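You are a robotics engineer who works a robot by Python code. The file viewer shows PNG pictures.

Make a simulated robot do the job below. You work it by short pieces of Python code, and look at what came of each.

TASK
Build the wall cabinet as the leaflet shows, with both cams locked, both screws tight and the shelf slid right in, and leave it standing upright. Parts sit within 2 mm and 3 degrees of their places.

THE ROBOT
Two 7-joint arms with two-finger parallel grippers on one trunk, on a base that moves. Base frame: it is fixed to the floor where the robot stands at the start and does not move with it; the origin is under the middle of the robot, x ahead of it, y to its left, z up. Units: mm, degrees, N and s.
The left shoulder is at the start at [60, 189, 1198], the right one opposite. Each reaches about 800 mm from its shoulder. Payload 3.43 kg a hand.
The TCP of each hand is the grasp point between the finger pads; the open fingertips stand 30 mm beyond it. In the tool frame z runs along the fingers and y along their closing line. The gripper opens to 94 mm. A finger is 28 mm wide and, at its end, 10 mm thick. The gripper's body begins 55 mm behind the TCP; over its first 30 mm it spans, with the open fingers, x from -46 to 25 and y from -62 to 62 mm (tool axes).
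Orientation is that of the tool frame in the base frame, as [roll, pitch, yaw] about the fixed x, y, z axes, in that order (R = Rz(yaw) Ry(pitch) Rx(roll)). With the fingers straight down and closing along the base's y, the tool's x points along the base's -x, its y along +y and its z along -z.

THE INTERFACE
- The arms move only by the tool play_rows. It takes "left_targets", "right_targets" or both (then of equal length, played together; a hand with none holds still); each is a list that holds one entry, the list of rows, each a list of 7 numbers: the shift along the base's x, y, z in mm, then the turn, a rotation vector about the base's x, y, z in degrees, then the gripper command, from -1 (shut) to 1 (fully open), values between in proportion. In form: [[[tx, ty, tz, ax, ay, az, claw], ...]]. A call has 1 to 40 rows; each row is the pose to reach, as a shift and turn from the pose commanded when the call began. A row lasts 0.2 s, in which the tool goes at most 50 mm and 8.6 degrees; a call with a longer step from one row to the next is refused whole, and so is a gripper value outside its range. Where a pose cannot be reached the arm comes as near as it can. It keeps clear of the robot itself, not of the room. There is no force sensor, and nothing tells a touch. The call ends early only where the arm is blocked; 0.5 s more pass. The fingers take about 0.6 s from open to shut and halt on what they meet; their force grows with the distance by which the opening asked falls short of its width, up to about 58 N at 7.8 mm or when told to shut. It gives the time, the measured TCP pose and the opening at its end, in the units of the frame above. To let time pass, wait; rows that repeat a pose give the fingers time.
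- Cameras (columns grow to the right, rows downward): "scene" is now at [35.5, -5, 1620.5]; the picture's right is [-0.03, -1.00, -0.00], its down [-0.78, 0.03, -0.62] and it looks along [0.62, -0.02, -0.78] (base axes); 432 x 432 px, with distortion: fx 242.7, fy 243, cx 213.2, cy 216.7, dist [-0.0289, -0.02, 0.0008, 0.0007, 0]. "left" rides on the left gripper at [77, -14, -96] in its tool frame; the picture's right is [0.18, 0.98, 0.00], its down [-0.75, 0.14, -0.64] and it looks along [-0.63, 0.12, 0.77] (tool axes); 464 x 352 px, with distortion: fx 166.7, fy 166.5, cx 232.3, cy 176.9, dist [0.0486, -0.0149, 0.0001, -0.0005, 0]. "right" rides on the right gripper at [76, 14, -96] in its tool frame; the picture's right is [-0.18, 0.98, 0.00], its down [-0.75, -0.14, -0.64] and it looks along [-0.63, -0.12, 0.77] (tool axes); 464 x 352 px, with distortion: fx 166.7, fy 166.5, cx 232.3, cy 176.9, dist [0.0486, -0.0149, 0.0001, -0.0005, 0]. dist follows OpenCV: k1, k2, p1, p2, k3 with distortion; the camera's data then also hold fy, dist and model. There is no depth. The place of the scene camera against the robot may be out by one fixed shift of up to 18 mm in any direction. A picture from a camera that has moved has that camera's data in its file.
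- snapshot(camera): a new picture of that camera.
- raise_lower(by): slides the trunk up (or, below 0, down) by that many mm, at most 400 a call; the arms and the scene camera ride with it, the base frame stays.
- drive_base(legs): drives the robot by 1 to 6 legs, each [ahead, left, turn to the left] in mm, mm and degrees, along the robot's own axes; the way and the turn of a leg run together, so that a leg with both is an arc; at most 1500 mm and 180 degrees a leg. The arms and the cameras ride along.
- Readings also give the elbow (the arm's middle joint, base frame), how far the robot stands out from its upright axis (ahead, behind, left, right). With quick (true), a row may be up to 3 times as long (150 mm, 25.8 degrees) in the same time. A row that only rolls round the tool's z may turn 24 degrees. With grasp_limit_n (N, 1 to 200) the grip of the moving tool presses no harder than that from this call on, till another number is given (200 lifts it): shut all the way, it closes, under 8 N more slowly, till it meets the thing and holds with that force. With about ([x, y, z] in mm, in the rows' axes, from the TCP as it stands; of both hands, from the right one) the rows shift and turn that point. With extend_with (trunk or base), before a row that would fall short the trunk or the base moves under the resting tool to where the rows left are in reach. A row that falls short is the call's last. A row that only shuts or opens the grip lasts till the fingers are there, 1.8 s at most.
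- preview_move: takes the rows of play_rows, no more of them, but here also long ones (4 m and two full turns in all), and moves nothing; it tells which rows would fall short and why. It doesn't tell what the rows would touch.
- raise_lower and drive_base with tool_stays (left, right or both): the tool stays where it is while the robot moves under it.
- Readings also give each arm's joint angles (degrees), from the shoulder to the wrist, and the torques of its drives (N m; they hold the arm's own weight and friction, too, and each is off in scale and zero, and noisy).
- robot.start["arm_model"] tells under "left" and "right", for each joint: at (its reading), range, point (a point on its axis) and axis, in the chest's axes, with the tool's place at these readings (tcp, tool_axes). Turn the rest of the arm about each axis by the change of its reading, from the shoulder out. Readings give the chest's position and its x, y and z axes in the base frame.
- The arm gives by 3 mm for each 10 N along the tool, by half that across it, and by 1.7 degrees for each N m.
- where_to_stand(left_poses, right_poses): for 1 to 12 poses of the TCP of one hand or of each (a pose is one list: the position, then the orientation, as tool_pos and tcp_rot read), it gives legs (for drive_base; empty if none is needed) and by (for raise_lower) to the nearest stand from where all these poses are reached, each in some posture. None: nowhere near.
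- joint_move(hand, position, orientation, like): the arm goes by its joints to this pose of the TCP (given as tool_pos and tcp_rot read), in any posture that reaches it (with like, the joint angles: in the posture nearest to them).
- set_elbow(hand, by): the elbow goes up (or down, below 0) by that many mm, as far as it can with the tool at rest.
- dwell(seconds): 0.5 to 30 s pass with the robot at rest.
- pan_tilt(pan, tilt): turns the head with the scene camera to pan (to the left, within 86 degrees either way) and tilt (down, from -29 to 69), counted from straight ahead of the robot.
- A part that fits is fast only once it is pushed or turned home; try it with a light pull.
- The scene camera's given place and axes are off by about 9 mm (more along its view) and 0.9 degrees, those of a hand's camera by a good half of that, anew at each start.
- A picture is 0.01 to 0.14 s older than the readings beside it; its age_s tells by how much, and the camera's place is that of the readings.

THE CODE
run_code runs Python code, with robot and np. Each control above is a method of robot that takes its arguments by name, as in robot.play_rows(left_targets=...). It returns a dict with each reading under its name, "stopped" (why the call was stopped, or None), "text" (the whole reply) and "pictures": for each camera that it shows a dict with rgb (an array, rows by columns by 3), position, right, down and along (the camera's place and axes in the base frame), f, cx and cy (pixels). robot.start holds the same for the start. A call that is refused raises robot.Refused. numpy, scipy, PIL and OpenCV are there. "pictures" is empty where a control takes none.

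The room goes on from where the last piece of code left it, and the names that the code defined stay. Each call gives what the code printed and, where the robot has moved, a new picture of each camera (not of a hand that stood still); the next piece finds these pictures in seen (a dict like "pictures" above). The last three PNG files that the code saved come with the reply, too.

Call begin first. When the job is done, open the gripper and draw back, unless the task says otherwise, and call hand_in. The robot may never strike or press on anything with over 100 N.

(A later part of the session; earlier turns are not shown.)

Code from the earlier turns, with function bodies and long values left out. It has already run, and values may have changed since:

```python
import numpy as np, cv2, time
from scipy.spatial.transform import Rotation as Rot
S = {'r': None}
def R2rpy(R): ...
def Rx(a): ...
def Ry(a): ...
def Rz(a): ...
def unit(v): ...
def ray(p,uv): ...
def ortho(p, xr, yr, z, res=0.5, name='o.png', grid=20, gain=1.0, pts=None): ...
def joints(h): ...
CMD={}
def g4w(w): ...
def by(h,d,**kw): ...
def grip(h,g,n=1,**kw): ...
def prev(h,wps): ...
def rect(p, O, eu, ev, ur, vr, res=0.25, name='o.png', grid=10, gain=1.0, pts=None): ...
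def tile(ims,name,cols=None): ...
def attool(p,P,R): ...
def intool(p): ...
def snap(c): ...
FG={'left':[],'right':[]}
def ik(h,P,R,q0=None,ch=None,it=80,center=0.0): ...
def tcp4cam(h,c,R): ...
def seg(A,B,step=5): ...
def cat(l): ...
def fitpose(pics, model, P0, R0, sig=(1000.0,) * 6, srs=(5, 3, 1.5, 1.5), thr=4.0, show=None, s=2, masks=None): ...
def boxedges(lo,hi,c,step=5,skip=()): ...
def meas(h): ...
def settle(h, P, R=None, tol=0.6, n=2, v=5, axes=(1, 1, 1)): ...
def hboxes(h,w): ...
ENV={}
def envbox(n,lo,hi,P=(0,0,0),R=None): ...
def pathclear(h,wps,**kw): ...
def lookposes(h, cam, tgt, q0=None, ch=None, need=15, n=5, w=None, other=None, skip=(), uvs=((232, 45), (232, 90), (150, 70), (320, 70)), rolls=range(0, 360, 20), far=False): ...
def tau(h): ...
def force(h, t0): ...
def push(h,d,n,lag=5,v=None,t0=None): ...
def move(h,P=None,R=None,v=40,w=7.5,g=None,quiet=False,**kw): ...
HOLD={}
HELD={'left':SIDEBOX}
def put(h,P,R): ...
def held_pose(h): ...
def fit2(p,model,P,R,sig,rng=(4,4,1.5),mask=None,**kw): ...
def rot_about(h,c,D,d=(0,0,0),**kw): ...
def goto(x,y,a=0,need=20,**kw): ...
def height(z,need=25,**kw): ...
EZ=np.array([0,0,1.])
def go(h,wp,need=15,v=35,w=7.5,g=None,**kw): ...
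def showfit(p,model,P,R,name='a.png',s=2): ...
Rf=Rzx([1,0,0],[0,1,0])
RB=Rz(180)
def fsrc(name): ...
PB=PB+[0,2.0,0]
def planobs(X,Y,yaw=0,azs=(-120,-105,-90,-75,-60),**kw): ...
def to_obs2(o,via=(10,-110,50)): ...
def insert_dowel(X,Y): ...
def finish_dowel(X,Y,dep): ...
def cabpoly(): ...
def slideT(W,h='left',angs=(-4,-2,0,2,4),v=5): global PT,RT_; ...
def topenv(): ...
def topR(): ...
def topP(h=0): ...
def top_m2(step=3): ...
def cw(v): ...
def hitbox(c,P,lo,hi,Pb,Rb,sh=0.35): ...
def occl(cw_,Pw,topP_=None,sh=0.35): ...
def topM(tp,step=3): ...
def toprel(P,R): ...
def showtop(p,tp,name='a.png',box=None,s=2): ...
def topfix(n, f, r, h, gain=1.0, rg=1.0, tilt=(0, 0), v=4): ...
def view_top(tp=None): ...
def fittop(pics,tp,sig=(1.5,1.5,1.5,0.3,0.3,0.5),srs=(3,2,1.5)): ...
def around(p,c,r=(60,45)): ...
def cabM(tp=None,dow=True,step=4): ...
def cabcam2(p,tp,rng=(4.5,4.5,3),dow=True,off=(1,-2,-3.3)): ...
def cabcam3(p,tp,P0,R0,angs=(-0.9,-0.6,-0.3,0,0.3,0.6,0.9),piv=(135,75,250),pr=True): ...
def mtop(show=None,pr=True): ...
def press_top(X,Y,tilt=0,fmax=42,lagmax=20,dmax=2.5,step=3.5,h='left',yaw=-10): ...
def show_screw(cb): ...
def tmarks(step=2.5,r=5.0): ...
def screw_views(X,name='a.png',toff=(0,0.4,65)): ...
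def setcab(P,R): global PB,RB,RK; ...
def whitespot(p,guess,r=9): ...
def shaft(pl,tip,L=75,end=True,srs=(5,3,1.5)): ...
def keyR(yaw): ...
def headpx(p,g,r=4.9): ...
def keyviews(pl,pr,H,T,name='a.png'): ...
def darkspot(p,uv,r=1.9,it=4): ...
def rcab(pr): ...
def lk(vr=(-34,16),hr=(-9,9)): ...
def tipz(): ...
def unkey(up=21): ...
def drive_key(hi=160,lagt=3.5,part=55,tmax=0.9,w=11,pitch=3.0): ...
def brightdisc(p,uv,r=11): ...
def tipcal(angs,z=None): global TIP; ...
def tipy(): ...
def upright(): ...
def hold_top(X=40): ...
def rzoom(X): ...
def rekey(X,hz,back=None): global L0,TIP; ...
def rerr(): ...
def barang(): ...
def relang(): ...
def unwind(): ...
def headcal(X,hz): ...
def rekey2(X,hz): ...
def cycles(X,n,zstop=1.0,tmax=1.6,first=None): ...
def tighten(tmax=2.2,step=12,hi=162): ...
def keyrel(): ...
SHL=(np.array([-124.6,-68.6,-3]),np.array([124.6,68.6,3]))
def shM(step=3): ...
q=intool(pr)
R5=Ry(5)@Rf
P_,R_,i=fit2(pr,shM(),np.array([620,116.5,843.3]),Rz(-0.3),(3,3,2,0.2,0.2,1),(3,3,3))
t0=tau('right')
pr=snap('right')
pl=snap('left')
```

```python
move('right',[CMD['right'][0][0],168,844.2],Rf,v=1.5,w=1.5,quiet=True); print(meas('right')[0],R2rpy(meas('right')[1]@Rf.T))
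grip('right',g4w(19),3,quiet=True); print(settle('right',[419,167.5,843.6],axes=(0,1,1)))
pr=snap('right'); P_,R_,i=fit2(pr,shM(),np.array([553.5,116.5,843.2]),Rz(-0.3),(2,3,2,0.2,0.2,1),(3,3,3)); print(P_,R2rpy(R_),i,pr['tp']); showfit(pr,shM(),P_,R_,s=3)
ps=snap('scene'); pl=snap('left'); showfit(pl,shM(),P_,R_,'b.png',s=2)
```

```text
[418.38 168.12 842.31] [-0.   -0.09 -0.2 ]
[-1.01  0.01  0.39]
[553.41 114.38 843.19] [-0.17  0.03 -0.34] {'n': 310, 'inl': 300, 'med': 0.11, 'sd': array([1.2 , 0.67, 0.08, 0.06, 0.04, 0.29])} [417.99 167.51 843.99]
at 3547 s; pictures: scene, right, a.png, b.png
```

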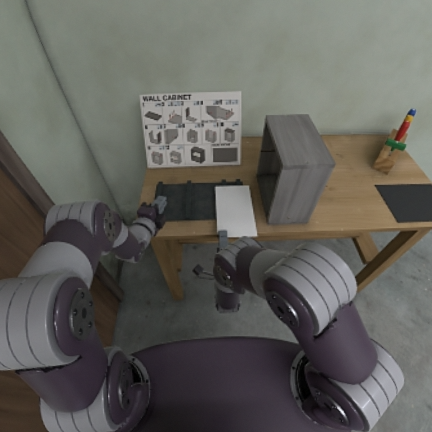

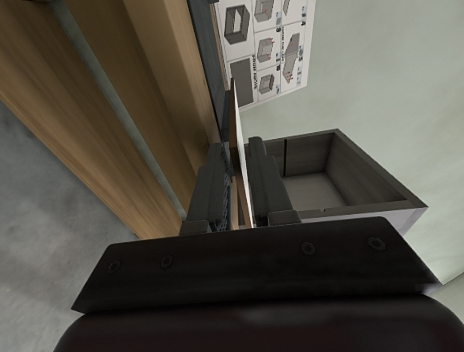

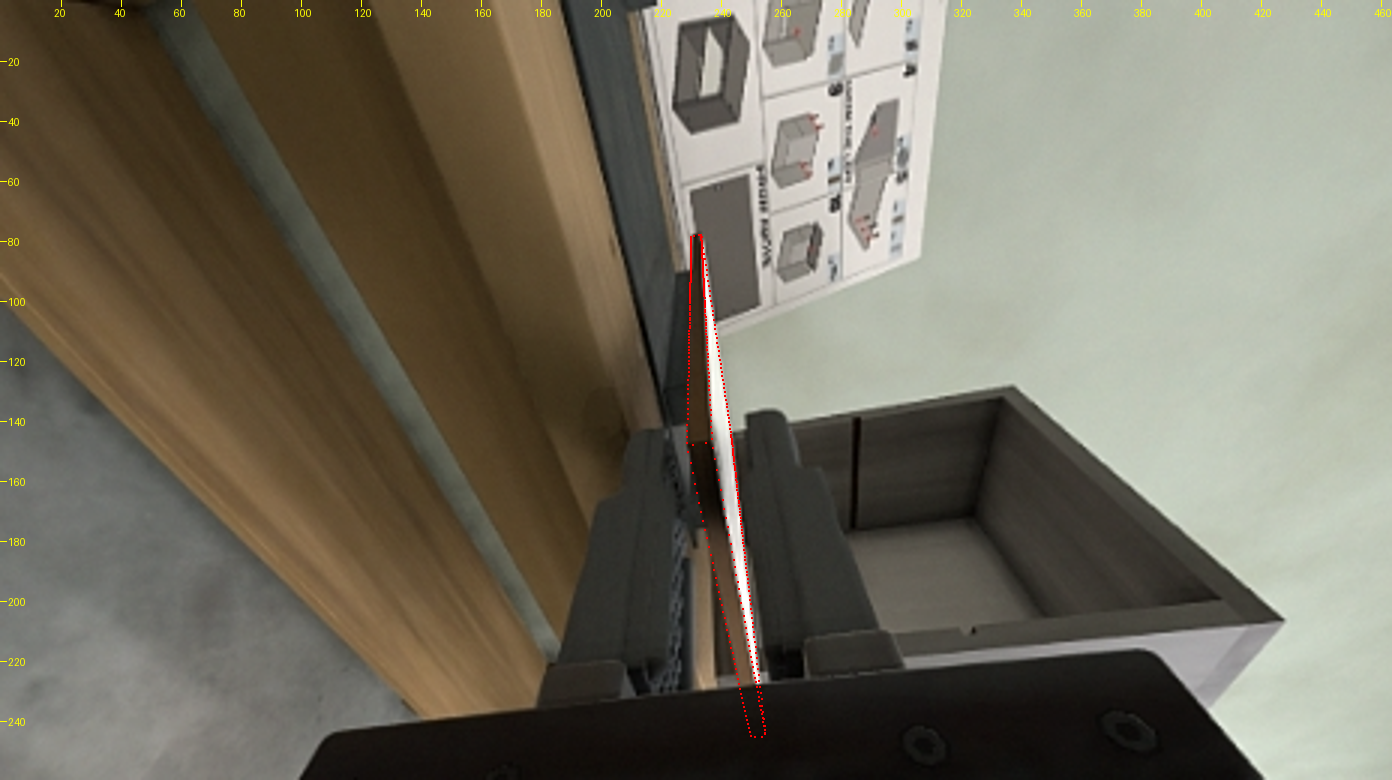

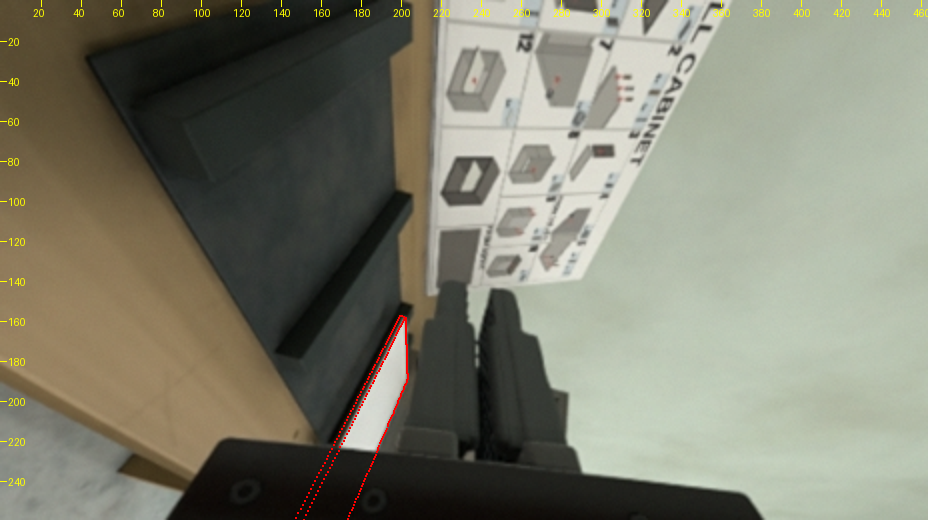

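```python
t0=tau('right'); by('right',[0,-1.5,0],quiet=True); push('right',[9,0,0],4,lag=4,t0=t0)
print(settle('right',[454,166,843.2],axes=(0,0,1)))
grip('right',-1,grasp_limit_n=200)
Pr,Rr=meas('right'); Ps=np.array([553.4,115.3,843.2]); t=Rr.T@(Ps-Pr); t[1]=0; HOLD['right']=(t,Rf.T@Rz(-0.3+0.1)); print(HOLD['right'],R2rpy(Rr@Rf.T))
by('right',[0,0,12],v=4,quiet=True); by('right',[0,0,60],v=12); HELD['right']=SHL
ENV['white']=(np.array([525,48,820.]),np.array([730,470,841.]),np.zeros(3),np.eye(3))
```

```text
cmd 9.0 went 7.6 lag 0.1 pos [426.8 166.6 843.9] F [ 2.  2. -3.] w 19.3
cmd 18.0 went 17.9 lag -1.2 pos [437.  165.8 843.4] F [ 2.  0. -2.] w 19.3
cmd 27.0 went 27.1 lag -1.4 pos [446.3 165.3 843.9] F [ 3.  1. -3.] w 19.3
cmd 36.0 went 35.8 lag -1.1 pos [454.9 165.  844.2] F [ 3.  2. -3.] w 19.3
[ 0.26 -1.04 -0.33]
t=3552.1 right: pos [453.8 166.4 842.1] err [-0.  -0.6 -2.3] rerr [-0.  -0.  -0.2] w 9.7 q [-31.  54.  68.  55.  31. -87.  88.] 
(array([-49.75,   0.  ,  99.01]), array([[-0.,  1.,  0.],
       [ 0.,  0.,  1.],
       [ 1.,  0.,  0.]])) [-0.03  0.03 -0.17]
t=3554.4 right: pos [453.7 167.  914.3] err [-0.2  0.  -2.1] rerr [ 0.2  0.4 -0.1] w 9.7 q [-31.  35.  71.  68.  31. -84.  87.]
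at 3554 s; pictures: scene, right
```

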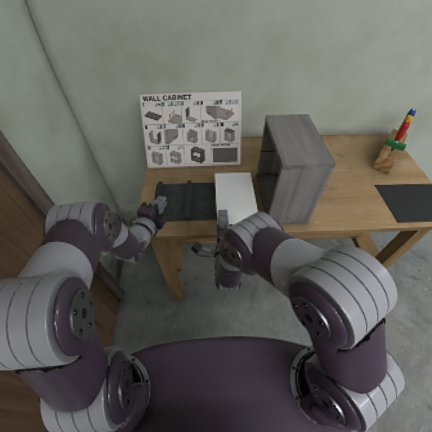

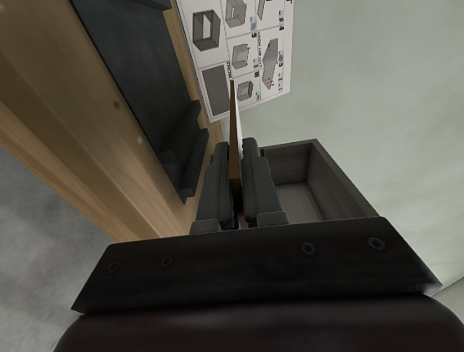

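```python
print(fsrc('hboxes')); print(fsrc('hcloud')); print(fsrc('edges')); print(fsrc('attool')); print(fsrc('coarse'));print(fsrc('hmask'))
RS0=RB@Rz(180)
def shP(gap): return cw((0,-75-68.6-gap,125))
Pt,Rt=put('right',shP(20),RS0); print(Pt,R2rpy(Rt@Rf.T))
print(pathclear('right',[(CMD['right'][0]+[0,0,47],None),(Pt,Rt)]))
```

```text
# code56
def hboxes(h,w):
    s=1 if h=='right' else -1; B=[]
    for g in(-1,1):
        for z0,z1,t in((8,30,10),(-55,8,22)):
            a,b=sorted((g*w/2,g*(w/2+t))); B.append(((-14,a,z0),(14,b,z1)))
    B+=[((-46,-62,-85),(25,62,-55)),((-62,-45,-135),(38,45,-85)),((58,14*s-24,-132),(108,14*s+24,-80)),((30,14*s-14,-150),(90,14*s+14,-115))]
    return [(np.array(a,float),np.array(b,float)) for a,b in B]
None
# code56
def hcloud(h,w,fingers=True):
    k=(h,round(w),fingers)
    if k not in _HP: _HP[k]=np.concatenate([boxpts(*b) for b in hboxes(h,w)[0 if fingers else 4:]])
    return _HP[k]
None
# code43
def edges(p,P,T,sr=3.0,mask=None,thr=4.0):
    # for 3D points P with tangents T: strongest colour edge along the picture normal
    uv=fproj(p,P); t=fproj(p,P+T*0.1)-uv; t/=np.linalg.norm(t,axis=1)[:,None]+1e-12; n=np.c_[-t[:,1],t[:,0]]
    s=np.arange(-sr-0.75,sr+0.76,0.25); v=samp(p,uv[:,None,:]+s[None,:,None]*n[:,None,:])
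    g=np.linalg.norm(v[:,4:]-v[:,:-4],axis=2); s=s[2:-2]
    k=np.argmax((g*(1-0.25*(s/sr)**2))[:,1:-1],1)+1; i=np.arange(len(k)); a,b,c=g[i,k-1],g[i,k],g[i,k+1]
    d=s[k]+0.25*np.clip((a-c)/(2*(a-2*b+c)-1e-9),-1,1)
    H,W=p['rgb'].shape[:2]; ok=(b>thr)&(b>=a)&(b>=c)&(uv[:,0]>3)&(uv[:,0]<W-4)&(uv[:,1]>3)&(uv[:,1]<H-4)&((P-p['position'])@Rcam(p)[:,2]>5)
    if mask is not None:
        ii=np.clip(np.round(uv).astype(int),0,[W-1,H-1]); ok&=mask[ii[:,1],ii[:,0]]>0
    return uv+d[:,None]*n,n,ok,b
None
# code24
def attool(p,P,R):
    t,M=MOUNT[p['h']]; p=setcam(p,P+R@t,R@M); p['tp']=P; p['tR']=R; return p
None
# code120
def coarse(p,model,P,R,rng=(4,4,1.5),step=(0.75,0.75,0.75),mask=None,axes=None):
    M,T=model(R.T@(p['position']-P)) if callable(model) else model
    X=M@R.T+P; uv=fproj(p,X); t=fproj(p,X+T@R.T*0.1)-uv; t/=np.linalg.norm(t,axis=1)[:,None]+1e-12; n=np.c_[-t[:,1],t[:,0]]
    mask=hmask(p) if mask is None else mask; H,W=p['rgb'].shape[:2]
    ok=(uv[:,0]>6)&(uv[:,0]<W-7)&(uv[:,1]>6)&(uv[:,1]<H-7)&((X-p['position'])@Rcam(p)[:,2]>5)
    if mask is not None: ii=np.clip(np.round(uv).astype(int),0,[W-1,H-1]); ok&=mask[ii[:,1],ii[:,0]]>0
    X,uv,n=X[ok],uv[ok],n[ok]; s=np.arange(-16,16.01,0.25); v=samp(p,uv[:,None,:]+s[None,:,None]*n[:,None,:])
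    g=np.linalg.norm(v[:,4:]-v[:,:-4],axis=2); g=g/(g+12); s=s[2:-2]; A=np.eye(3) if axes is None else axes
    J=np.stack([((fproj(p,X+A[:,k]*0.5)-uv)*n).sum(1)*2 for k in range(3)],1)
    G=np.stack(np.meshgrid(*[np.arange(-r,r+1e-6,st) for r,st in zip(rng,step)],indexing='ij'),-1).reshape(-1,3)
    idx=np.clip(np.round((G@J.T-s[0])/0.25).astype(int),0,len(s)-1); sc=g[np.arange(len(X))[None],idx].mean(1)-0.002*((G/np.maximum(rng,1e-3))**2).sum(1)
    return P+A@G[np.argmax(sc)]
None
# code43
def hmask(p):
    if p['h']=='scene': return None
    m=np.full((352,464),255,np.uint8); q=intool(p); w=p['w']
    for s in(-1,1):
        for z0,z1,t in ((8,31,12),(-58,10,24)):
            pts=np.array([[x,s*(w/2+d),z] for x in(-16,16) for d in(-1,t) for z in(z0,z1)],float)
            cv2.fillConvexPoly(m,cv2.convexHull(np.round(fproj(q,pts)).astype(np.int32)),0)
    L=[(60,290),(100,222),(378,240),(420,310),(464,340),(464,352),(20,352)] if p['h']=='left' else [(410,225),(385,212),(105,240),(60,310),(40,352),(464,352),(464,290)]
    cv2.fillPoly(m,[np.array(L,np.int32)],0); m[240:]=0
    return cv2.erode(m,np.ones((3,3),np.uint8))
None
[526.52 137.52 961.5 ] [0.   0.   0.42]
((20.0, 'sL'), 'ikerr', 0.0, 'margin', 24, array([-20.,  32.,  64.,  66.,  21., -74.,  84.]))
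at 3554 s; pictures: none, as the robot has not moved
```

```python
go('right',[(CMD['right'][0]+[0,0,47],None),(Pt,Rt)],v=15,need=15); print(settle('right',Pt))
def shenv():
    P,R=held_pose('right'); envbox('shelf',SHL[0],SHL[1],P,R)
shenv()
GF=cw((-122,-75,125)); GN=cw((122,-75,125)); print(GF,GN)
for bx in (30,):
  ch=(np.array([bx,200,1160.]),np.eye(3))
  for cam,tg in(((700,110,1010),GF),((680,110,1020),GF),((660,100,1020),GF),((740,120,1030),GF),((640,80,1030),GF),((720,150,1020),GF),((560,110,1030),GN),((600,100,1030),GN),((625,200,1030),(GN+GF)/2)):
    print(bx,cam); o=lookposes('left',np.array(cam,float),tg,w=0,need=12,uvs=((232,60),(232,100),(150,90),(320,90),(120,150),(350,150)),rolls=range(0,360,15),n=3,ch=ch)
```

```text
(20.0, 'sL') margin 24 [-20.  32.  64.  66.  21. -74.  84.] 
t=3557.0 right: pos [528.2 136.9 960.3] err [ 1.7 -0.6 -1.2] rerr [ 0.1  0.1 -0.1] w 9.7 q [-20.  32.  64.  66.  20. -74.  84.] 
[-0.46 -0.26  0.1 ]
[748.24   0.36 961.5 ] [504.24  -0.58 961.5 ]
30 (700, 110, 1010)
30 (680, 110, 1020)
30 (660, 100, 1020)
30 (740, 120, 1030)
30 (640, 80, 1030)
   18 [ 756.   56. 1027.] z [ 0.65 -0.56 -0.51] x [-0.7  -0.18 -0.69] [ -22.   75.   -2.   41. -116.  -18.  144.] (24.8, 'shelf') (232, 60)
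   15 [ 757.   69. 1015.] z [ 0.65 -0.58 -0.5 ] x [-0.75 -0.38 -0.54] [ -21.   76.   -1.   43. -102.  -19.  144.] (22.1, 'shelf') (232, 60)
   11 [ 752.   42. 1038.] z [ 0.66 -0.54 -0.53] x [-0.61  0.04 -0.79] [ -24.   75.   -2.   39. -129.  -17.  143.] (17.9, 'sL') (232, 60)
30 (720, 150, 1020)
   32 [ 710.   34. 1044.] z [ 0.53 -0.84 -0.08] x [ 0.82  0.54 -0.21] [-20.  66.  23.  38. -57. -47. -35.] (17.8, 'sL') (150, 90)
   27 [ 693.   35. 1031.] z [ 0.24 -0.88 -0.42] x [ 0.77  0.43 -0.47] [ -18.   78.    3.   31. -105.  -52.   22.] (19.9, 'held') (232, 60)
   26 [ 756.   40. 1048.] z [ 0.8  -0.59 -0.11] x [ 0.54  0.79 -0.29] [-25.  68.  20.  35. -24. -29. -53.] (12.6, 'sL') (120, 150)
30 (560, 110, 1030)
30 (600, 100, 1030)
30 (625, 200, 1030)
   45 [ 655.   89. 1058.] z [ 0.7  -0.68 -0.23] x [ 0.54  0.71 -0.45] [-21.  34.  46.  60. -35. -41. -40.] (40.8, 'shelf') (120, 150)
   42 [ 670.   92. 1049.] z [ 0.68 -0.62 -0.4 ] x [ 0.36  0.75 -0.56] [-21.  37.  37.  61. -45. -28. -19.] (46.9, 'shelf') (120, 150)
   42 [ 623.   87. 1065.] z [ 0.44 -0.87 -0.22] x [ 0.68  0.48 -0.55] [-16.  36.  41.  62. -64. -53. -18.] (41.9, 'arm') (150, 90)
at 3558 s; pictures: scene, right
```

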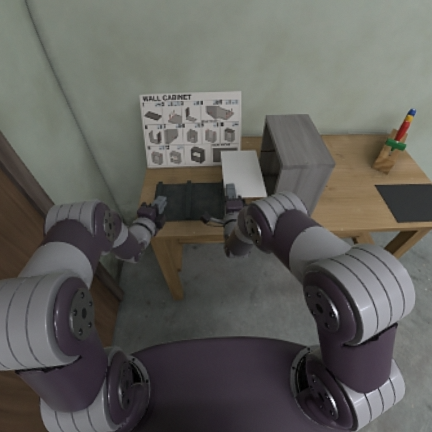

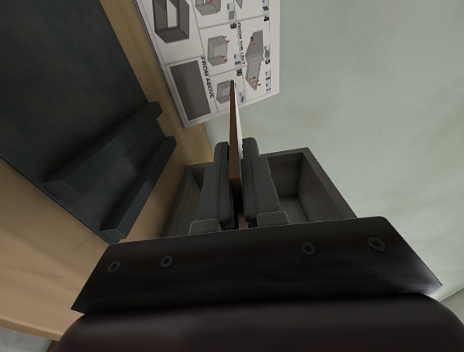

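```python
ENV.pop('shelf')
go('left',[((480,380,1030),None)],need=12)
for bx,by_,z in ((30,200,1160),(50,160,1160),(50,200,1130)):
  ch=(np.array([bx,by_,z],float),np.eye(3))
  qr=ik('right',*CMD['right'],joints('right'),ch)[0]; oth=(CMD['right'][0],CMD['right'][1],qr,10); print(qr.round())
  for cam,tg in(((700,185,982),GF),((670,185,982),GF),((730,185,985),GF),((620,195,985),GN),((625,230,990),(GN+GF)/2)):
    print(bx,by_,z,cam); o=lookposes('left',np.array(cam,float),tg,q0=np.array([-15,60,30,45,-70,-50,20.]),w=0,need=12,other=oth,uvs=((232,40),(232,90),(150,70),(320,70),(110,140),(360,140)),rolls=range(0,360,15),n=3,ch=ch)
```

```text
(86.8, 'table') margin 16 [  7.  -2.  73.  86. -26. -56. -80.] 
t=3560.0 left: pos [ 480.   377.8 1030. ] err [-0.  -2.2  0. ] rerr [0. 0. 0.] w 8.2 q [  8.  -2.  72.  86. -27. -56. -79.] 
[-29.  27.  76.  75.  28. -88.  89.]
30 200 1160 (700, 185, 982)
   32 [ 701.   83. 1043.] z [ 0.26 -0.96 -0.13] x [ 0.48  0.24 -0.84] [-11.  78.   8.  33. -83. -63.  29.] (14.4, 'held') (232, 40)
   31 [ 684.   80. 1034.] z [ 0.27 -0.96 -0.12] x [ 0.68  0.28 -0.68] [-12.  71.  17.  37. -80. -63.   8.] (13.1, 'held') (232, 40)
   31 [ 713.   75. 1024.] z [ 0.31 -0.9  -0.31] x [ 0.38  0.42 -0.82] [-13.  78.   5.  32. -94. -54.  41.] (14.1, 'held') (232, 90)
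30 200 1160 (670, 185, 982)
   36 [ 659.   75. 1024.] z [ 0.02 -0.94 -0.33] x [ 0.37  0.31 -0.87] [ -12.   79.    4.   31. -103.  -70.   47.] (19.9, 'held') (320, 70)
   31 [ 707.   81. 1026.] z [ 0.4  -0.86 -0.32] x [ 0.19  0.42 -0.89] [-14.  66.  16.  42. -85. -48.  40.] (13.9, 'held') (232, 90)
   31 [ 695.   89. 1046.] z [ 0.39 -0.91 -0.12] x [ 0.32  0.26 -0.91] [-12.  63.  22.  43. -72. -58.  26.] (12.3, 'held') (232, 40)
30 200 1160 (730, 185, 985)
   29 [ 745.   86. 1048.] z [ 0.48 -0.87 -0.06] x [ 0.53  0.35 -0.77] [-13.  80.   7.  32. -70. -52.  16.] (12.1, 'held') (150, 70)
   21 [ 764.   88. 1044.] z [ 0.48 -0.86 -0.16] x [ 0.31  0.34 -0.89] [-12.  98. -12.  20. -89. -47.  52.] (12.0, 'held') (150, 70)
30 200 1160 (620, 195, 985)
   42 [ 613.   87. 1032.] z [-0.15 -0.94 -0.29] x [ 0.12  0.27 -0.95] [ -11.   73.   10.   37. -104.  -80.   57.] (26.5, 'held') (150, 70)
   42 [ 598.   94. 1043.] z [-0.13 -0.97 -0.19] x [ 0.34  0.14 -0.93] [-10.  64.  18.  44. -97. -81.  36.] (25.5, 'held') (150, 70)
   39 [ 582.  103. 1049.] z [-0.12 -0.99 -0.09] x [ 0.54  0.01 -0.84] [ -9.  59.  26.  46. -92. -85.  16.] (23.3, 'held') (150, 70)
30 200 1160 (625, 230, 990)
   49 [ 663.  131. 1043.] z [ 0.38 -0.89 -0.24] x [ 0.15  0.32 -0.94] [ -9.  50.  30.  55. -77. -58.  31.] (52.6, 'held') (150, 70)
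   48 [ 645.  130. 1051.] z [ 0.4  -0.9  -0.14] x [ 0.39  0.31 -0.87] [ -9.  45.  37.  56. -69. -63.  10.] (42.7, 'hand') (150, 70)
   47 [ 610.  119. 1030.] z [ 0.08 -0.94 -0.33] x [ 0.48  0.32 -0.82] [ -9.  52.  28.  53. -96. -67.  21.] (38.2, 'held') (232, 90)
[-38.  28.  75.  74.  38. -88.  88.]
50 160 1160 (700, 185, 982)
   32 [ 701.   83. 1043.] z [ 0.26 -0.96 -0.13] x [ 0.48  0.24 -0.84] [ -7.  66.  20.  41. -82. -67.  21.] (14.4, 'held') (232, 40)
   32 [ 727.   78. 1026.] z [ 0.25 -0.91 -0.32] x [ 0.15  0.37 -0.92] [ -9.  76.   7.  34. -97. -61.  55.] (15.9, 'held') (232, 90)
   32 [ 713.   75. 1024.] z [ 0.31 -0.9  -0.31] x [ 0.38  0.42 -0.82] [-10.  65.  18.  42. -90. -57.  30.] (14.1, 'held') (232, 90)
50 160 1160 (670, 185, 982)
   36 [ 659.   75. 1024.] z [ 0.02 -0.94 -0.33] x [ 0.37  0.31 -0.87] [  -9.   66.   16.   42. -101.  -71.   37.] (19.9, 'held') (320, 70)
   35 [ 674.   80. 1036.] z [-0.02 -0.97 -0.23] x [ 0.14  0.23 -0.96] [ -7.  77.   7.  34. -99. -79.  56.] (19.4, 'held') (320, 70)
   32 [ 707.   81. 1026.] z [ 0.4  -0.86 -0.32] x [ 0.19  0.42 -0.89] [-10.  56.  24.  50. -82. -51.  32.] (13.9, 'held') (232, 90)
50 160 1160 (730, 185, 985)
   34 [ 704.   83. 1039.] z [ 0.11 -0.98 -0.15] x [ 0.64  0.18 -0.75] [ -7.  82.   4.  30. -92. -75.  24.] (17.3, 'held') (232, 40)
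   33 [ 717.   73. 1021.] z [ 0.2  -0.93 -0.32] x [ 0.58  0.37 -0.72] [ -9.  77.   7.  33. -98. -64.  28.] (16.9, 'held') (232, 90)
   31 [ 745.   86. 1048.] z [ 0.48 -0.87 -0.06] x [ 0.53  0.35 -0.77] [ -9.  66.  21.  39. -68. -58.   8.] (12.1, 'held') (150, 70)
50 160 1160 (620, 195, 985)
   42 [ 613.   87. 1032.] z [-0.15 -0.94 -0.29] x [ 0.12  0.27 -0.95] [  -7.   62.   18.   47. -105.  -81.   49.] (26.5, 'held') (150, 70)
   41 [ 598.   94. 1043.] z [-0.13 -0.97 -0.19] x [ 0.34  0.14 -0.93] [ -6.  56.  25.  51. -99. -83.  30.] (25.5, 'held') (150, 70)
   40 [ 625.   81. 1018.] z [-0.2  -0.91 -0.37] x [-0.1   0.4  -0.91] [  -8.   72.   10.   39. -111.  -83.   71.] (26.3, 'held') (150, 70)
50 160 1160 (625, 230, 990)
   48 [ 663.  131. 1043.] z [ 0.38 -0.89 -0.24] x [ 0.15  0.32 -0.94] [ -4.  44.  35.  60. -78. -62.  27.] (52.6, 'held') (150, 70)
   48 [ 645.  130. 1051.] z [ 0.4  -0.9  -0.14] x [ 0.39  0.31 -0.87] [ -4.  39.  41.  62. -72. -67.   6.] (42.7, 'hand') (150, 70)
   47 [ 610.  119. 1030.] z [ 0.08 -0.94 -0.33] x [ 0.48  0.32 -0.82] [ -4.  45.  33.  58. -97. -70.  16.] (38.2, 'held') (232, 90)
[-31.  18.  78.  83.  30. -89.  89.]
50 200 1130 (700, 185, 982)
   33 [ 701.   83. 1043.] z [ 0.26 -0.96 -0.13] x [ 0.48  0.24 -0.84] [-12.  64.  19.  41. -81. -64.  25.] (14.4, 'held') (232, 40)
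   32 [ 713.   75. 1024.] z [ 0.31 -0.9  -0.31] x [ 0.38  0.42 -0.82] [-14.  64.  15.  41. -91. -53.  35.] (14.1, 'held') (232, 90)
   31 [ 684.   80. 1034.] z [ 0.27 -0.96 -0.12] x [ 0.68  0.28 -0.68] [-12.  58.  26.  43. -78. -64.   5.] (13.1, 'held') (232, 40)
50 200 1130 (670, 185, 982)
   36 [ 659.   75. 1024.] z [ 0.02 -0.94 -0.33] x [ 0.37  0.31 -0.87] [ -13.   65.   14.   41. -101.  -69.   42.] (19.9, 'held') (320, 70)
   34 [ 674.   80. 1036.] z [-0.02 -0.97 -0.23] x [ 0.14  0.23 -0.96] [-11.  76.   5.  32. -99. -76.  61.] (19.4, 'held') (320, 70)
   32 [ 707.   81. 1026.] z [ 0.4  -0.86 -0.32] x [ 0.19  0.42 -0.89] [-14.  55.  22.  49. -82. -47.  37.] (13.9, 'held') (232, 90)
50 200 1130 (730, 185, 985)
   34 [ 704.   83. 1039.] z [ 0.11 -0.98 -0.15] x [ 0.64  0.18 -0.75] [-10.  81.   2.  29. -92. -71.  28.] (17.3, 'held') (232, 40)
   33 [ 717.   73. 1021.] z [ 0.2  -0.93 -0.32] x [ 0.58  0.37 -0.72] [ -13.   77.    4.   31. -100.  -61.   34.] (16.9, 'held') (232, 90)
   31 [ 745.   86. 1048.] z [ 0.48 -0.87 -0.06] x [ 0.53  0.35 -0.77] [-13.  65.  20.  39. -67. -54.  11.] (12.1, 'held') (150, 70)
50 200 1130 (620, 195, 985)
   42 [ 613.   87. 1032.] z [-0.15 -0.94 -0.29] x [ 0.12  0.27 -0.95] [ -12.   61.   16.   46. -103.  -79.   54.] (26.5, 'held') (150, 70)
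   42 [ 598.   94. 1043.] z [-0.13 -0.97 -0.19] x [ 0.34  0.14 -0.93] [-11.  54.  24.  51. -97. -81.  34.] (25.5, 'held') (150, 70)
   40 [ 625.   81. 1018.] z [-0.2  -0.91 -0.37] x [-0.1   0.4  -0.91] [ -12.   71.    8.   37. -110.  -81.   76.] (26.3, 'held') (150, 70)
50 200 1130 (625, 230, 990)
   48 [ 663.  131. 1043.] z [ 0.38 -0.89 -0.24] x [ 0.15  0.32 -0.94] [ -9.  41.  33.  61. -76. -58.  30.] (52.6, 'held') (150, 70)
   47 [ 645.  130. 1051.] z [ 0.4  -0.9  -0.14] x [ 0.39  0.31 -0.87] [ -9.  36.  40.  63. -69. -63.   9.] (42.7, 'hand') (150, 70)
   47 [ 610.  119. 1030.] z [ 0.08 -0.94 -0.33] x [ 0.48  0.32 -0.82] [ -9.  43.  32.  59. -95. -67.  20.] (38.2, 'held') (232, 90)
at 3560 s; pictures: scene, left
```

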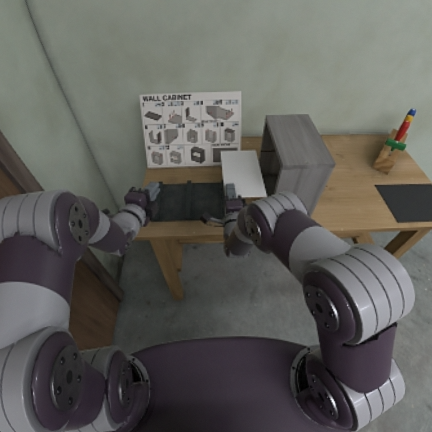

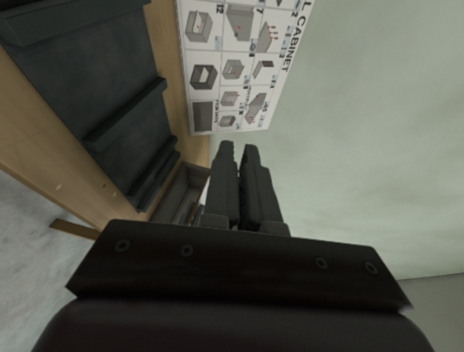

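```python
by('right',[0,25,0],v=10,quiet=True)
height(1160,tool_stays='right'); goto(45,165,tool_stays='right')
print(held_pose('right')[0],joints('right'))
Pt,Rt=put('right',shP(25),RS0); move('right',Pt,Rt,v=8,quiet=True); print(settle('right',Pt))
def lookL(cam,tg,uv=(232,60),xdir=(0.1,0.3,-0.95)):
    p=intool(FG['left'][0]); cam=np.array(cam,float); d=unit(np.array(tg,float)-cam); dt=ray(p,[uv])[0]
    R=Rot.align_vectors([d,unit(np.array(xdir,float))],[dt,[1,0,0]],weights=[1000,1])[0].as_matrix()
    return tcp4cam('left',cam,R),R
VC=lookL((625,240,990),(GN+GF)/2,(232,70),(0.0,0.3,-0.95)); print(VC[0],VC[1].round(2))
wp=[((620,330,1080),Rz(-35)@Rx(-45)@Rf),(VC[0]+[0,60,40],VC[1]),VC]
print(pathclear('left',wp),prev('left',wp))
```

```text
chest [ -69.  204. 1153.] None [] L [ 480.  379. 1061.] R [526. 163. 960.]
base [ 44.3 168.8   0.1] None [] L [ 596.  344. 1062.] R [524. 164. 963.]
[623.54 114.13 962.32] [-41.2  29.   71.7  75.4  40.8 -86.9  87.6]
[ 1.25  0.42 -0.36]
[ 639.8   133.81 1040.52] [[ 0.    1.   -0.02]
 [ 0.25 -0.02 -0.97]
 [-0.97 -0.   -0.25]]
((55.3, 'held'), 'ikerr', 0.0, 'margin', 18, array([  -3.,   59.,   22.,   46., -101.,  -80.,   55.])) every row is in reach
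at 3567 s; pictures: scene, right, left
```

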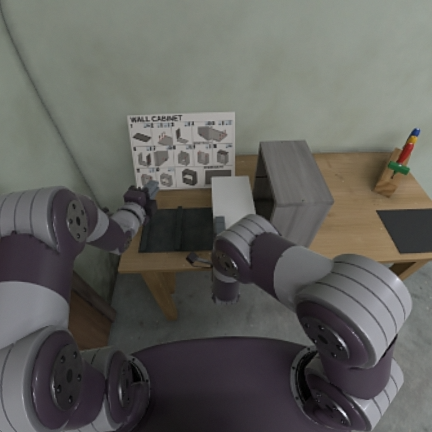

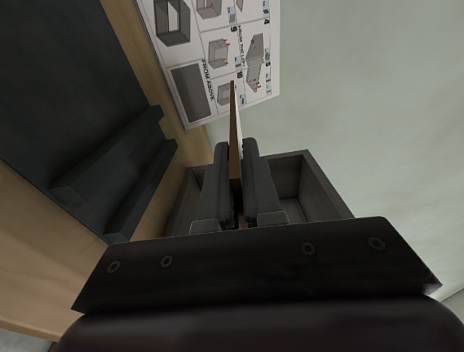

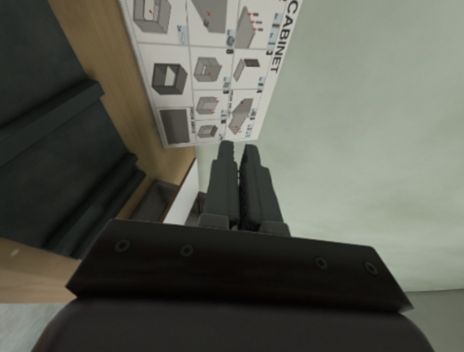

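```python
go('left',wp,v=25,g=-1)
pC=snap('left'); print(pC['position'])
rect(pC,cw((0,-75,125)),-(RB@[1,0,0])*-1,EZ,(-160,160),(-150,60),0.3,'a.png',20,2.0)
```

```text
(55.3, 'held') margin 18 [  -3.   59.   22.   46. -101.  -80.   55.] 
t=3572.3 left: pos [ 641.5  133.1 1039.7] err [ 1.7 -0.7 -0.8] rerr [-0.1 -0.1  0.2] w 0.1 q [  -2.   59.   21.   46. -101.  -80.   54.] 
[626.27 239.2  989.44]
at 3572 s; pictures: scene, left, a.png
```

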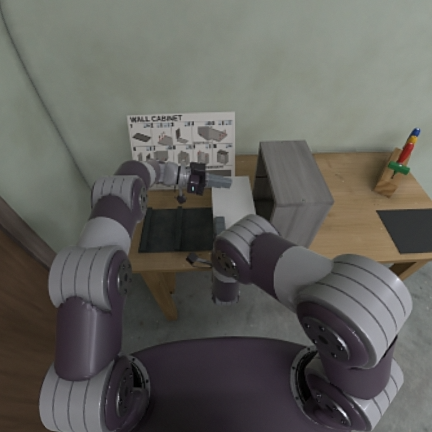

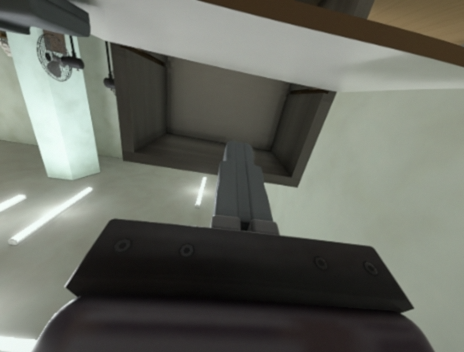

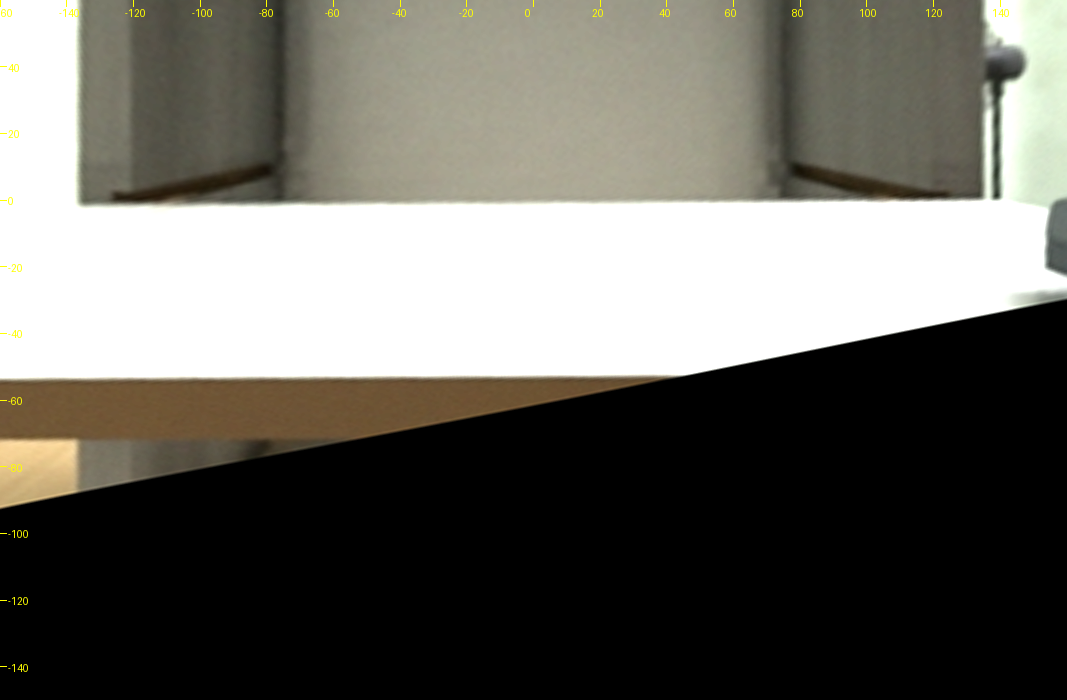

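```python
by('right',[0,0,-10],v=5,quiet=True)
pC0=snap('left')
def cabF(sp=None,step=2.5):
    def m(c):
        l=[]
        for s in(-1,1):
            l+=[seg((s*135,-75,-14),(s*135,-75,264),step),seg((s*119,-75,2),(s*119,-75,118),step),seg((s*119,-75,132),(s*119,-75,248),step)]
            if s*c[0]<110:
                l+=[seg((s*119,-70,Z),(s*119,55,Z),step) for Z in(121.5,128.5)]
            l+=[seg((s*119.8,-75,Z),(s*124.2,-75,Z),1.0) for Z in(121.5,128.5)]+[seg((s*125,-75,122.3),(s*125,-75,127.7),1.0)]
        l+=[seg((-133,-75,266),(133,-75,266),step),seg((-117,-75,250),(117,-75,250),step),seg((-117,-75,0),(117,-75,0),step)]
        P,T=cat(l); k=np.ones(len(P),bool)
        if sp is not None: k=~hitbox(cw(c),P@RB.T+PB,SHL[0]-[1,1,1.2],SHL[1]+[1,1,1.2],*sp,0)
        return P[k],T[k]
    return m
sp=held_pose('right')
P1,R1,i1=fit2(pC0,cabF(sp),PB,RB,(2,2,2,0.4,0.4,0.6),(3,3,3)); print(P1-PB,np.degrees(Rot.from_matrix(R1@RB.T).as_rotvec()),i1); showfit(pC0,cabF(sp),P1,R1,'b.png',s=3)
def incab(p,P1,R1):
    D=RB@R1.T; return attool(p,PB+D@(p['tp']-P1),D@p['tR'])
pq=incab(pC0,P1,R1); uX=RB@[1,0,0]; uY=RB@[0,1,0]; GM=cw((0,-75,125))
def mouths(pq,name='a.png',Y=0,gain=2.5):
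    im=[rect(pq,GM+uY*Y,uX,EZ,(a,a+45),(-15,15),0.08,None,5,gain,pts=[(s*X,Z) for X in(119,125) for Z in(-3.5,3.5)]) for a,s in((-142,-1),(97,1))]
    return tile(im,name)
mouths(pq)
```

```text
[ 0.3   1.3  -0.61] [-0.15  0.03  0.5 ] {'n': 403, 'inl': 385, 'med': 0.17, 'sd': array([0.09, 0.27, 0.07, 0.08, 0.02, 0.17])}
at 3573 s; pictures: scene, right, b.png, a.png
```

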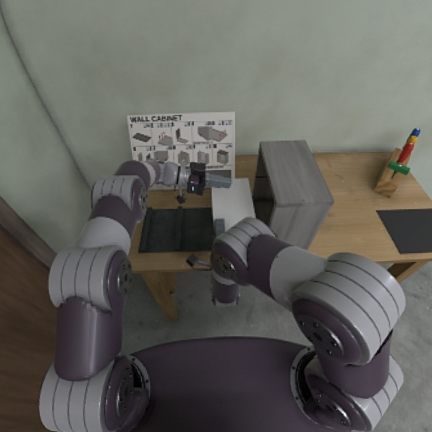

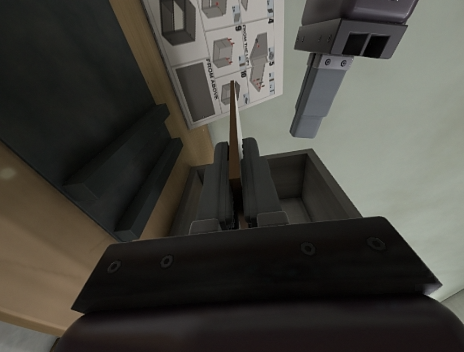

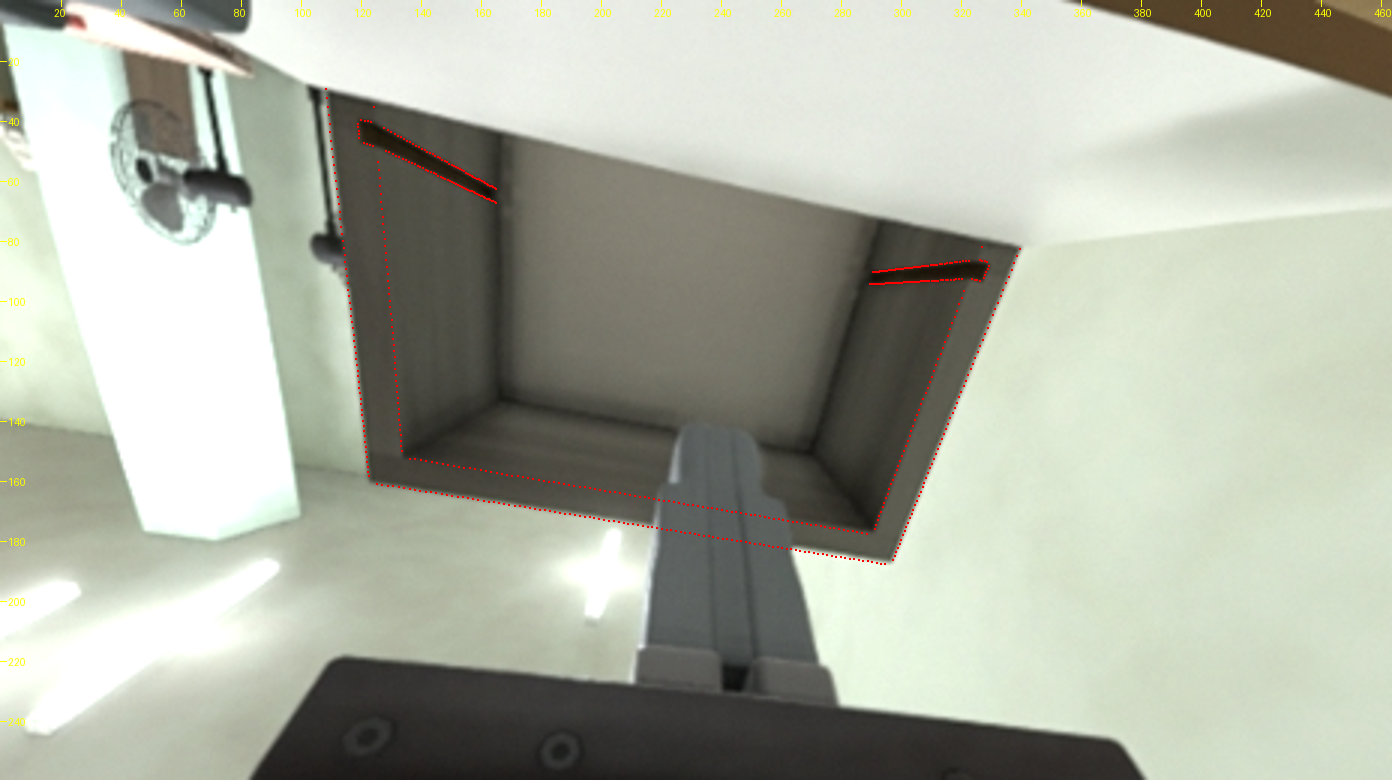

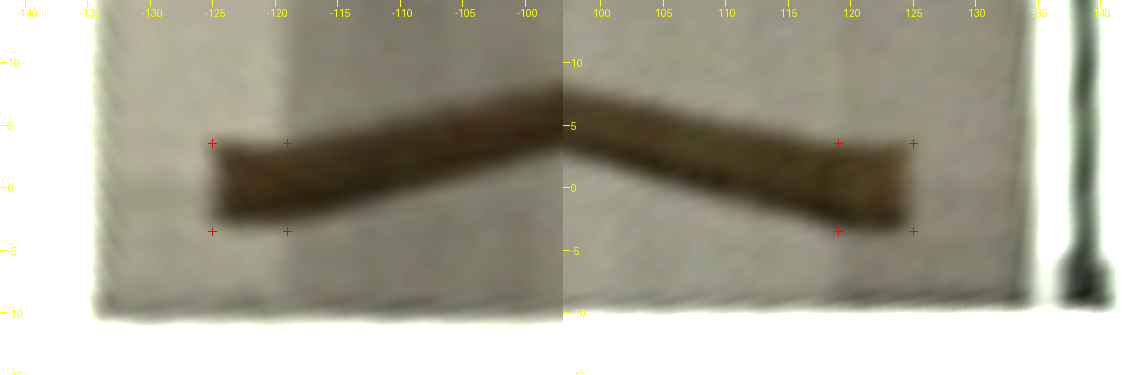

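```python
by('right',[0,-14,10],v=5,quiet=True); print(meas('right')[0],held_pose('right')[0]-shP(0))
def shM2(sp,step=2.5):
    def m(c):
        P,T=cat(boxedges(*SHL,c,step)); W=P@sp[1].T+sp[0]; cw_=sp[0]+sp[1]@c
        k=~occl(cw_,W,(topP(0),topR()),0.0)
        Pr,Rr=CMD['right']
        if S.get('shin',True):
            for b in hboxes('right',6): k&=~hitbox(cw_,W,b[0]-2,b[1]+2,Pr,Rr,0)
        return P[k],T[k]
    return m
def viewL(sp,rng=(3,3,3),P0=None,R0=None,pr=True):
    p=snap('left'); P0=PB if P0 is None else P0; R0=RB if R0 is None else R0
    P1,R1,i1=fit2(p,cabF(sp),P0,R0,(2,2,2,0.4,0.4,0.6),rng); S['cab']=(P1,R1); S['praw']=p
    if pr: print('cab',(P1+R1@[0,-75,125]-GM).round(1),np.degrees(Rot.from_matrix(R1@RB.T).as_rotvec()).round(2),i1['inl'],i1['n'])
    return incab(p,P1,R1)
def shrel(P,R):
    # leading corners (far, near) against the groove mouths: along cab X (to the near side), depth into the cabinet, height
    out=[RB.T@(P+R@[s*124.6,-68.6,0]-GM)-[-s*124.6,0,0] for s in(1,-1)]
    return np.round(out[0],2),np.round(out[1],2),np.degrees(Rot.from_matrix(R@RS0.T).as_rotvec()).round(2)
sp=held_pose('right'); print(shrel(*sp))
pA=viewL(sp)
VH=lookL((627,175,1110),GM+[0,30,0],(232,80),(0.0,0.6,-0.8)); print(VH[0],VH[1].round(2))
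go('left',[(CMD['left'][0]+[0,0,40],None),VH],v=25)
pB=viewL(sp); showfit(pB,cabF(sp),PB,RB,'b.png')
P2,R2,i2=fitpose([pA,pB],shM2(sp),*sp,(3,3,3,0.5,0.5,1),srs=(4,2.5,1.5,1.5)); print(shrel(P2,R2),i2)
tile([showfit(p,shM2(sp),P2,R2,None) for p in(pA,pB)],'a.png',1)
```

```text
[526.17 129.13 960.17] [-0.5  11.46 -1.69]
(array([  0.56, -11.27,  -2.16]), array([  0.56, -11.65,  -1.58]), array([ 0.15,  0.13, -0.09]))
cab [ 0.1  1.6 -1.1] [-0.21  0.    0.47] 302 326
[ 640.23   61.71 1077.78] [[ 0.    1.   -0.04]
 [ 0.83 -0.02 -0.56]
 [-0.56 -0.03 -0.83]]
(42.0, 'toppanel') margin 19 [ -18.   61.    4.   38. -145.  -72.   98.] 
t=3576.6 left: pos [ 643.2   61.1 1078.8] err [ 2.9 -0.6  1. ] rerr [-0.  -0.1 -0. ] w 0.1 q [ -18.   61.    3.   38. -145.  -72.   98.] 
cab [ 1.5  1.  -1.2] [-0.4  -0.05 -0.05] 374 413
(array([  0.75, -11.03,  -0.19]), array([  0.75, -11.38,   0.82]), array([ 0.25,  0.23, -0.08])) {'n': 351, 'inl': 336, 'med': 0.14, 'sd': array([0.11, 0.1 , 0.04, 0.02, 0.03, 0.07])}
at 3577 s; pictures: scene, right, left, b.png, a.png
```

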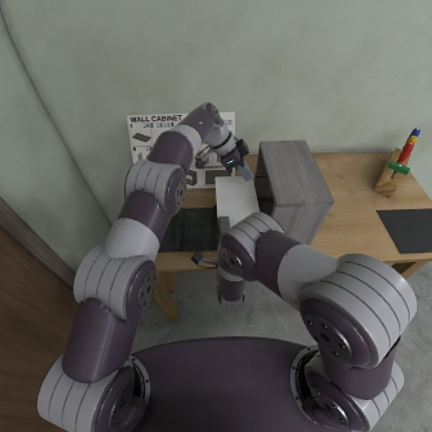

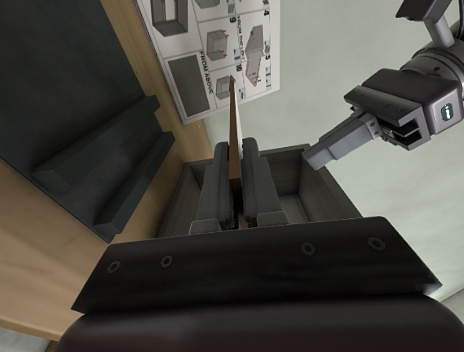

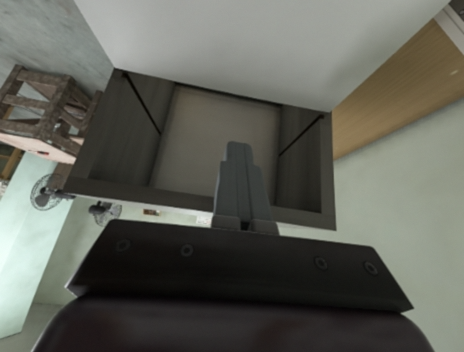

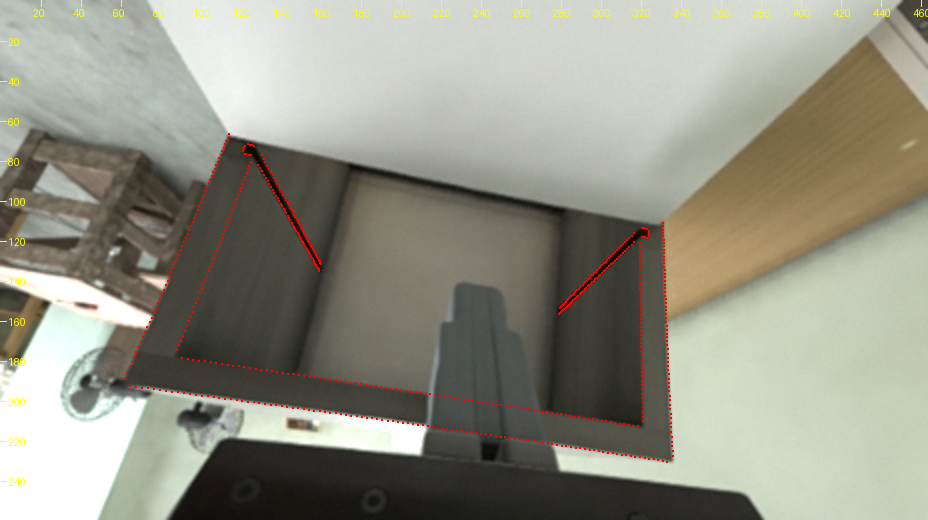

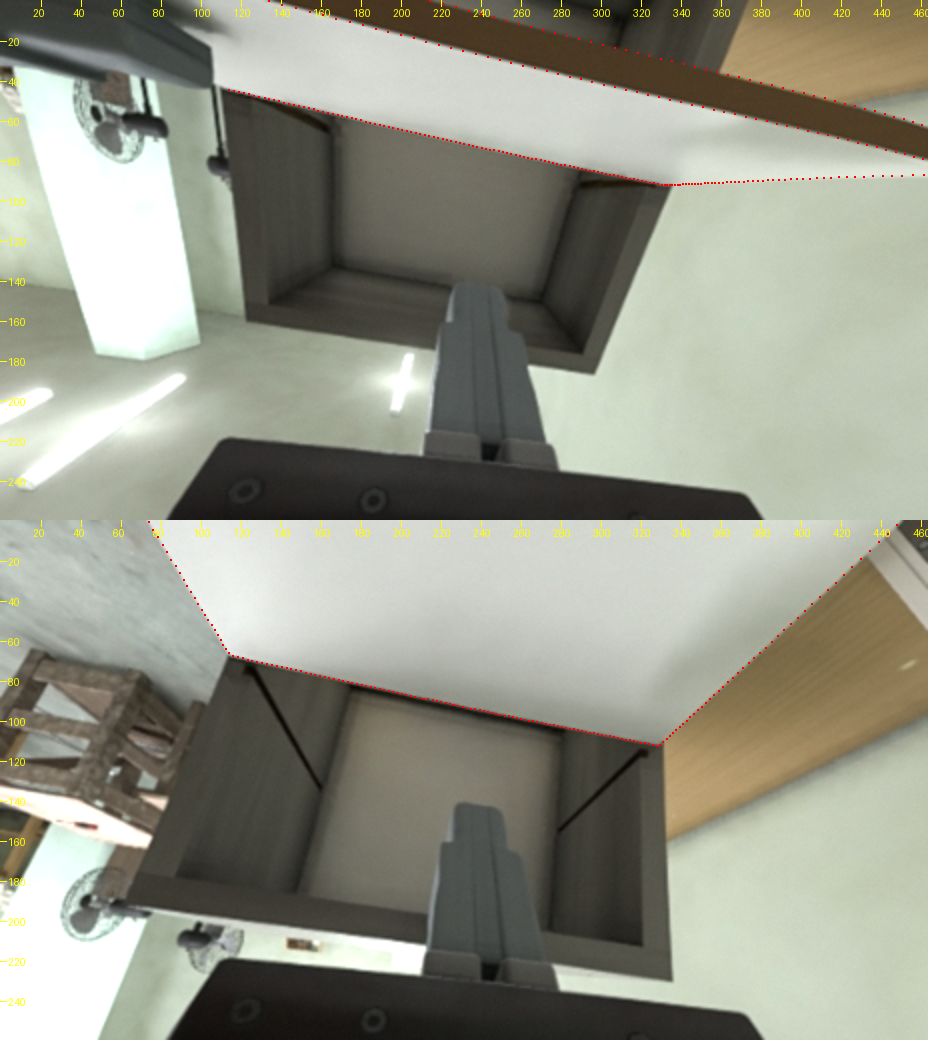

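```python
Pr,Rr=meas('right'); HOLD['right']=(Rr.T@(P2-Pr),Rr.T@R2); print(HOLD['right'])
VC=lookL((630,215,988),GM,(232,65),(0.0,0.3,-0.95))
go('left',[(VC[0]+[0,0,40],VC[1]),VC],v=25)
def shcorner(P,R,s=1): return P+R@[s*124.6,-68.6,0]
def shfix(sp,tf,rv,s=1,gain=1.0,rg=1.0,v=2):
    # move so that corner s gets to tf (cab frame, relative) and the turn against RS0 becomes rv
    f=shrel(*sp); d=RB@((np.array(tf,float)-f[0 if s==1 else 1])*gain); D=Rot.from_rotvec(np.radians((np.array(rv,float)-f[2])*rg)).as_matrix()
    rot_about('right',shcorner(*sp,s),D,d,v=v,w=0.4,quiet=True)
def shsee(pr=True,rng=(1.5,1.5,1.5),sig=(1.5,1.0,2,0.3,0.5,0.3)):
    sp=held_pose('right'); p=viewL(sp,rng,*S.get('cab0',(PB,RB)),pr=pr)
    P2,R2,i2=fitpose([p],shM2(sp),*sp,sig,srs=(4,2.5,1.5,1.5)); print('  arm',*shrel(*sp)); print('  cam',*shrel(P2,R2),i2['inl'],i2['n']); S['pq']=p
    return P2,R2
print(fsrc('rot_about'))
sp=shsee()
shfix(sp,(2.5,-3,0.2),(0.1,0.0,-1.5)); sp=shsee(); mouths(S['pq'],gain=1.6)
```

```text
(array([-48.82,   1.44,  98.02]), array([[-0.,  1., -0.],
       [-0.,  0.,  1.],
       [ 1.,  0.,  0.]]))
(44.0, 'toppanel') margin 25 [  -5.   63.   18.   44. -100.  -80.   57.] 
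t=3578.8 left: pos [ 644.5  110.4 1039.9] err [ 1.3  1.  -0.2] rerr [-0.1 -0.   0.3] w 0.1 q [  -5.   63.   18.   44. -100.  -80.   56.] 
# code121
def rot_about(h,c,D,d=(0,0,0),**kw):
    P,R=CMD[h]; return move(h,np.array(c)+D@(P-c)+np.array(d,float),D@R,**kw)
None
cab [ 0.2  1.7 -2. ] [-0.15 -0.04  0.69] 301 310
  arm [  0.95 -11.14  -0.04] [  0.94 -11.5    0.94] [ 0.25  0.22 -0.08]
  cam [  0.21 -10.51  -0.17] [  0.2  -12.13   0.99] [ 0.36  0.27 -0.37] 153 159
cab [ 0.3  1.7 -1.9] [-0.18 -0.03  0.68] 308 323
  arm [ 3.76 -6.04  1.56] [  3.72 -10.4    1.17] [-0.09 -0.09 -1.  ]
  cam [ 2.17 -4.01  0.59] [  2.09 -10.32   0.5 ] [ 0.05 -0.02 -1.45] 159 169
at 3580 s; pictures: scene, left, a.png
```

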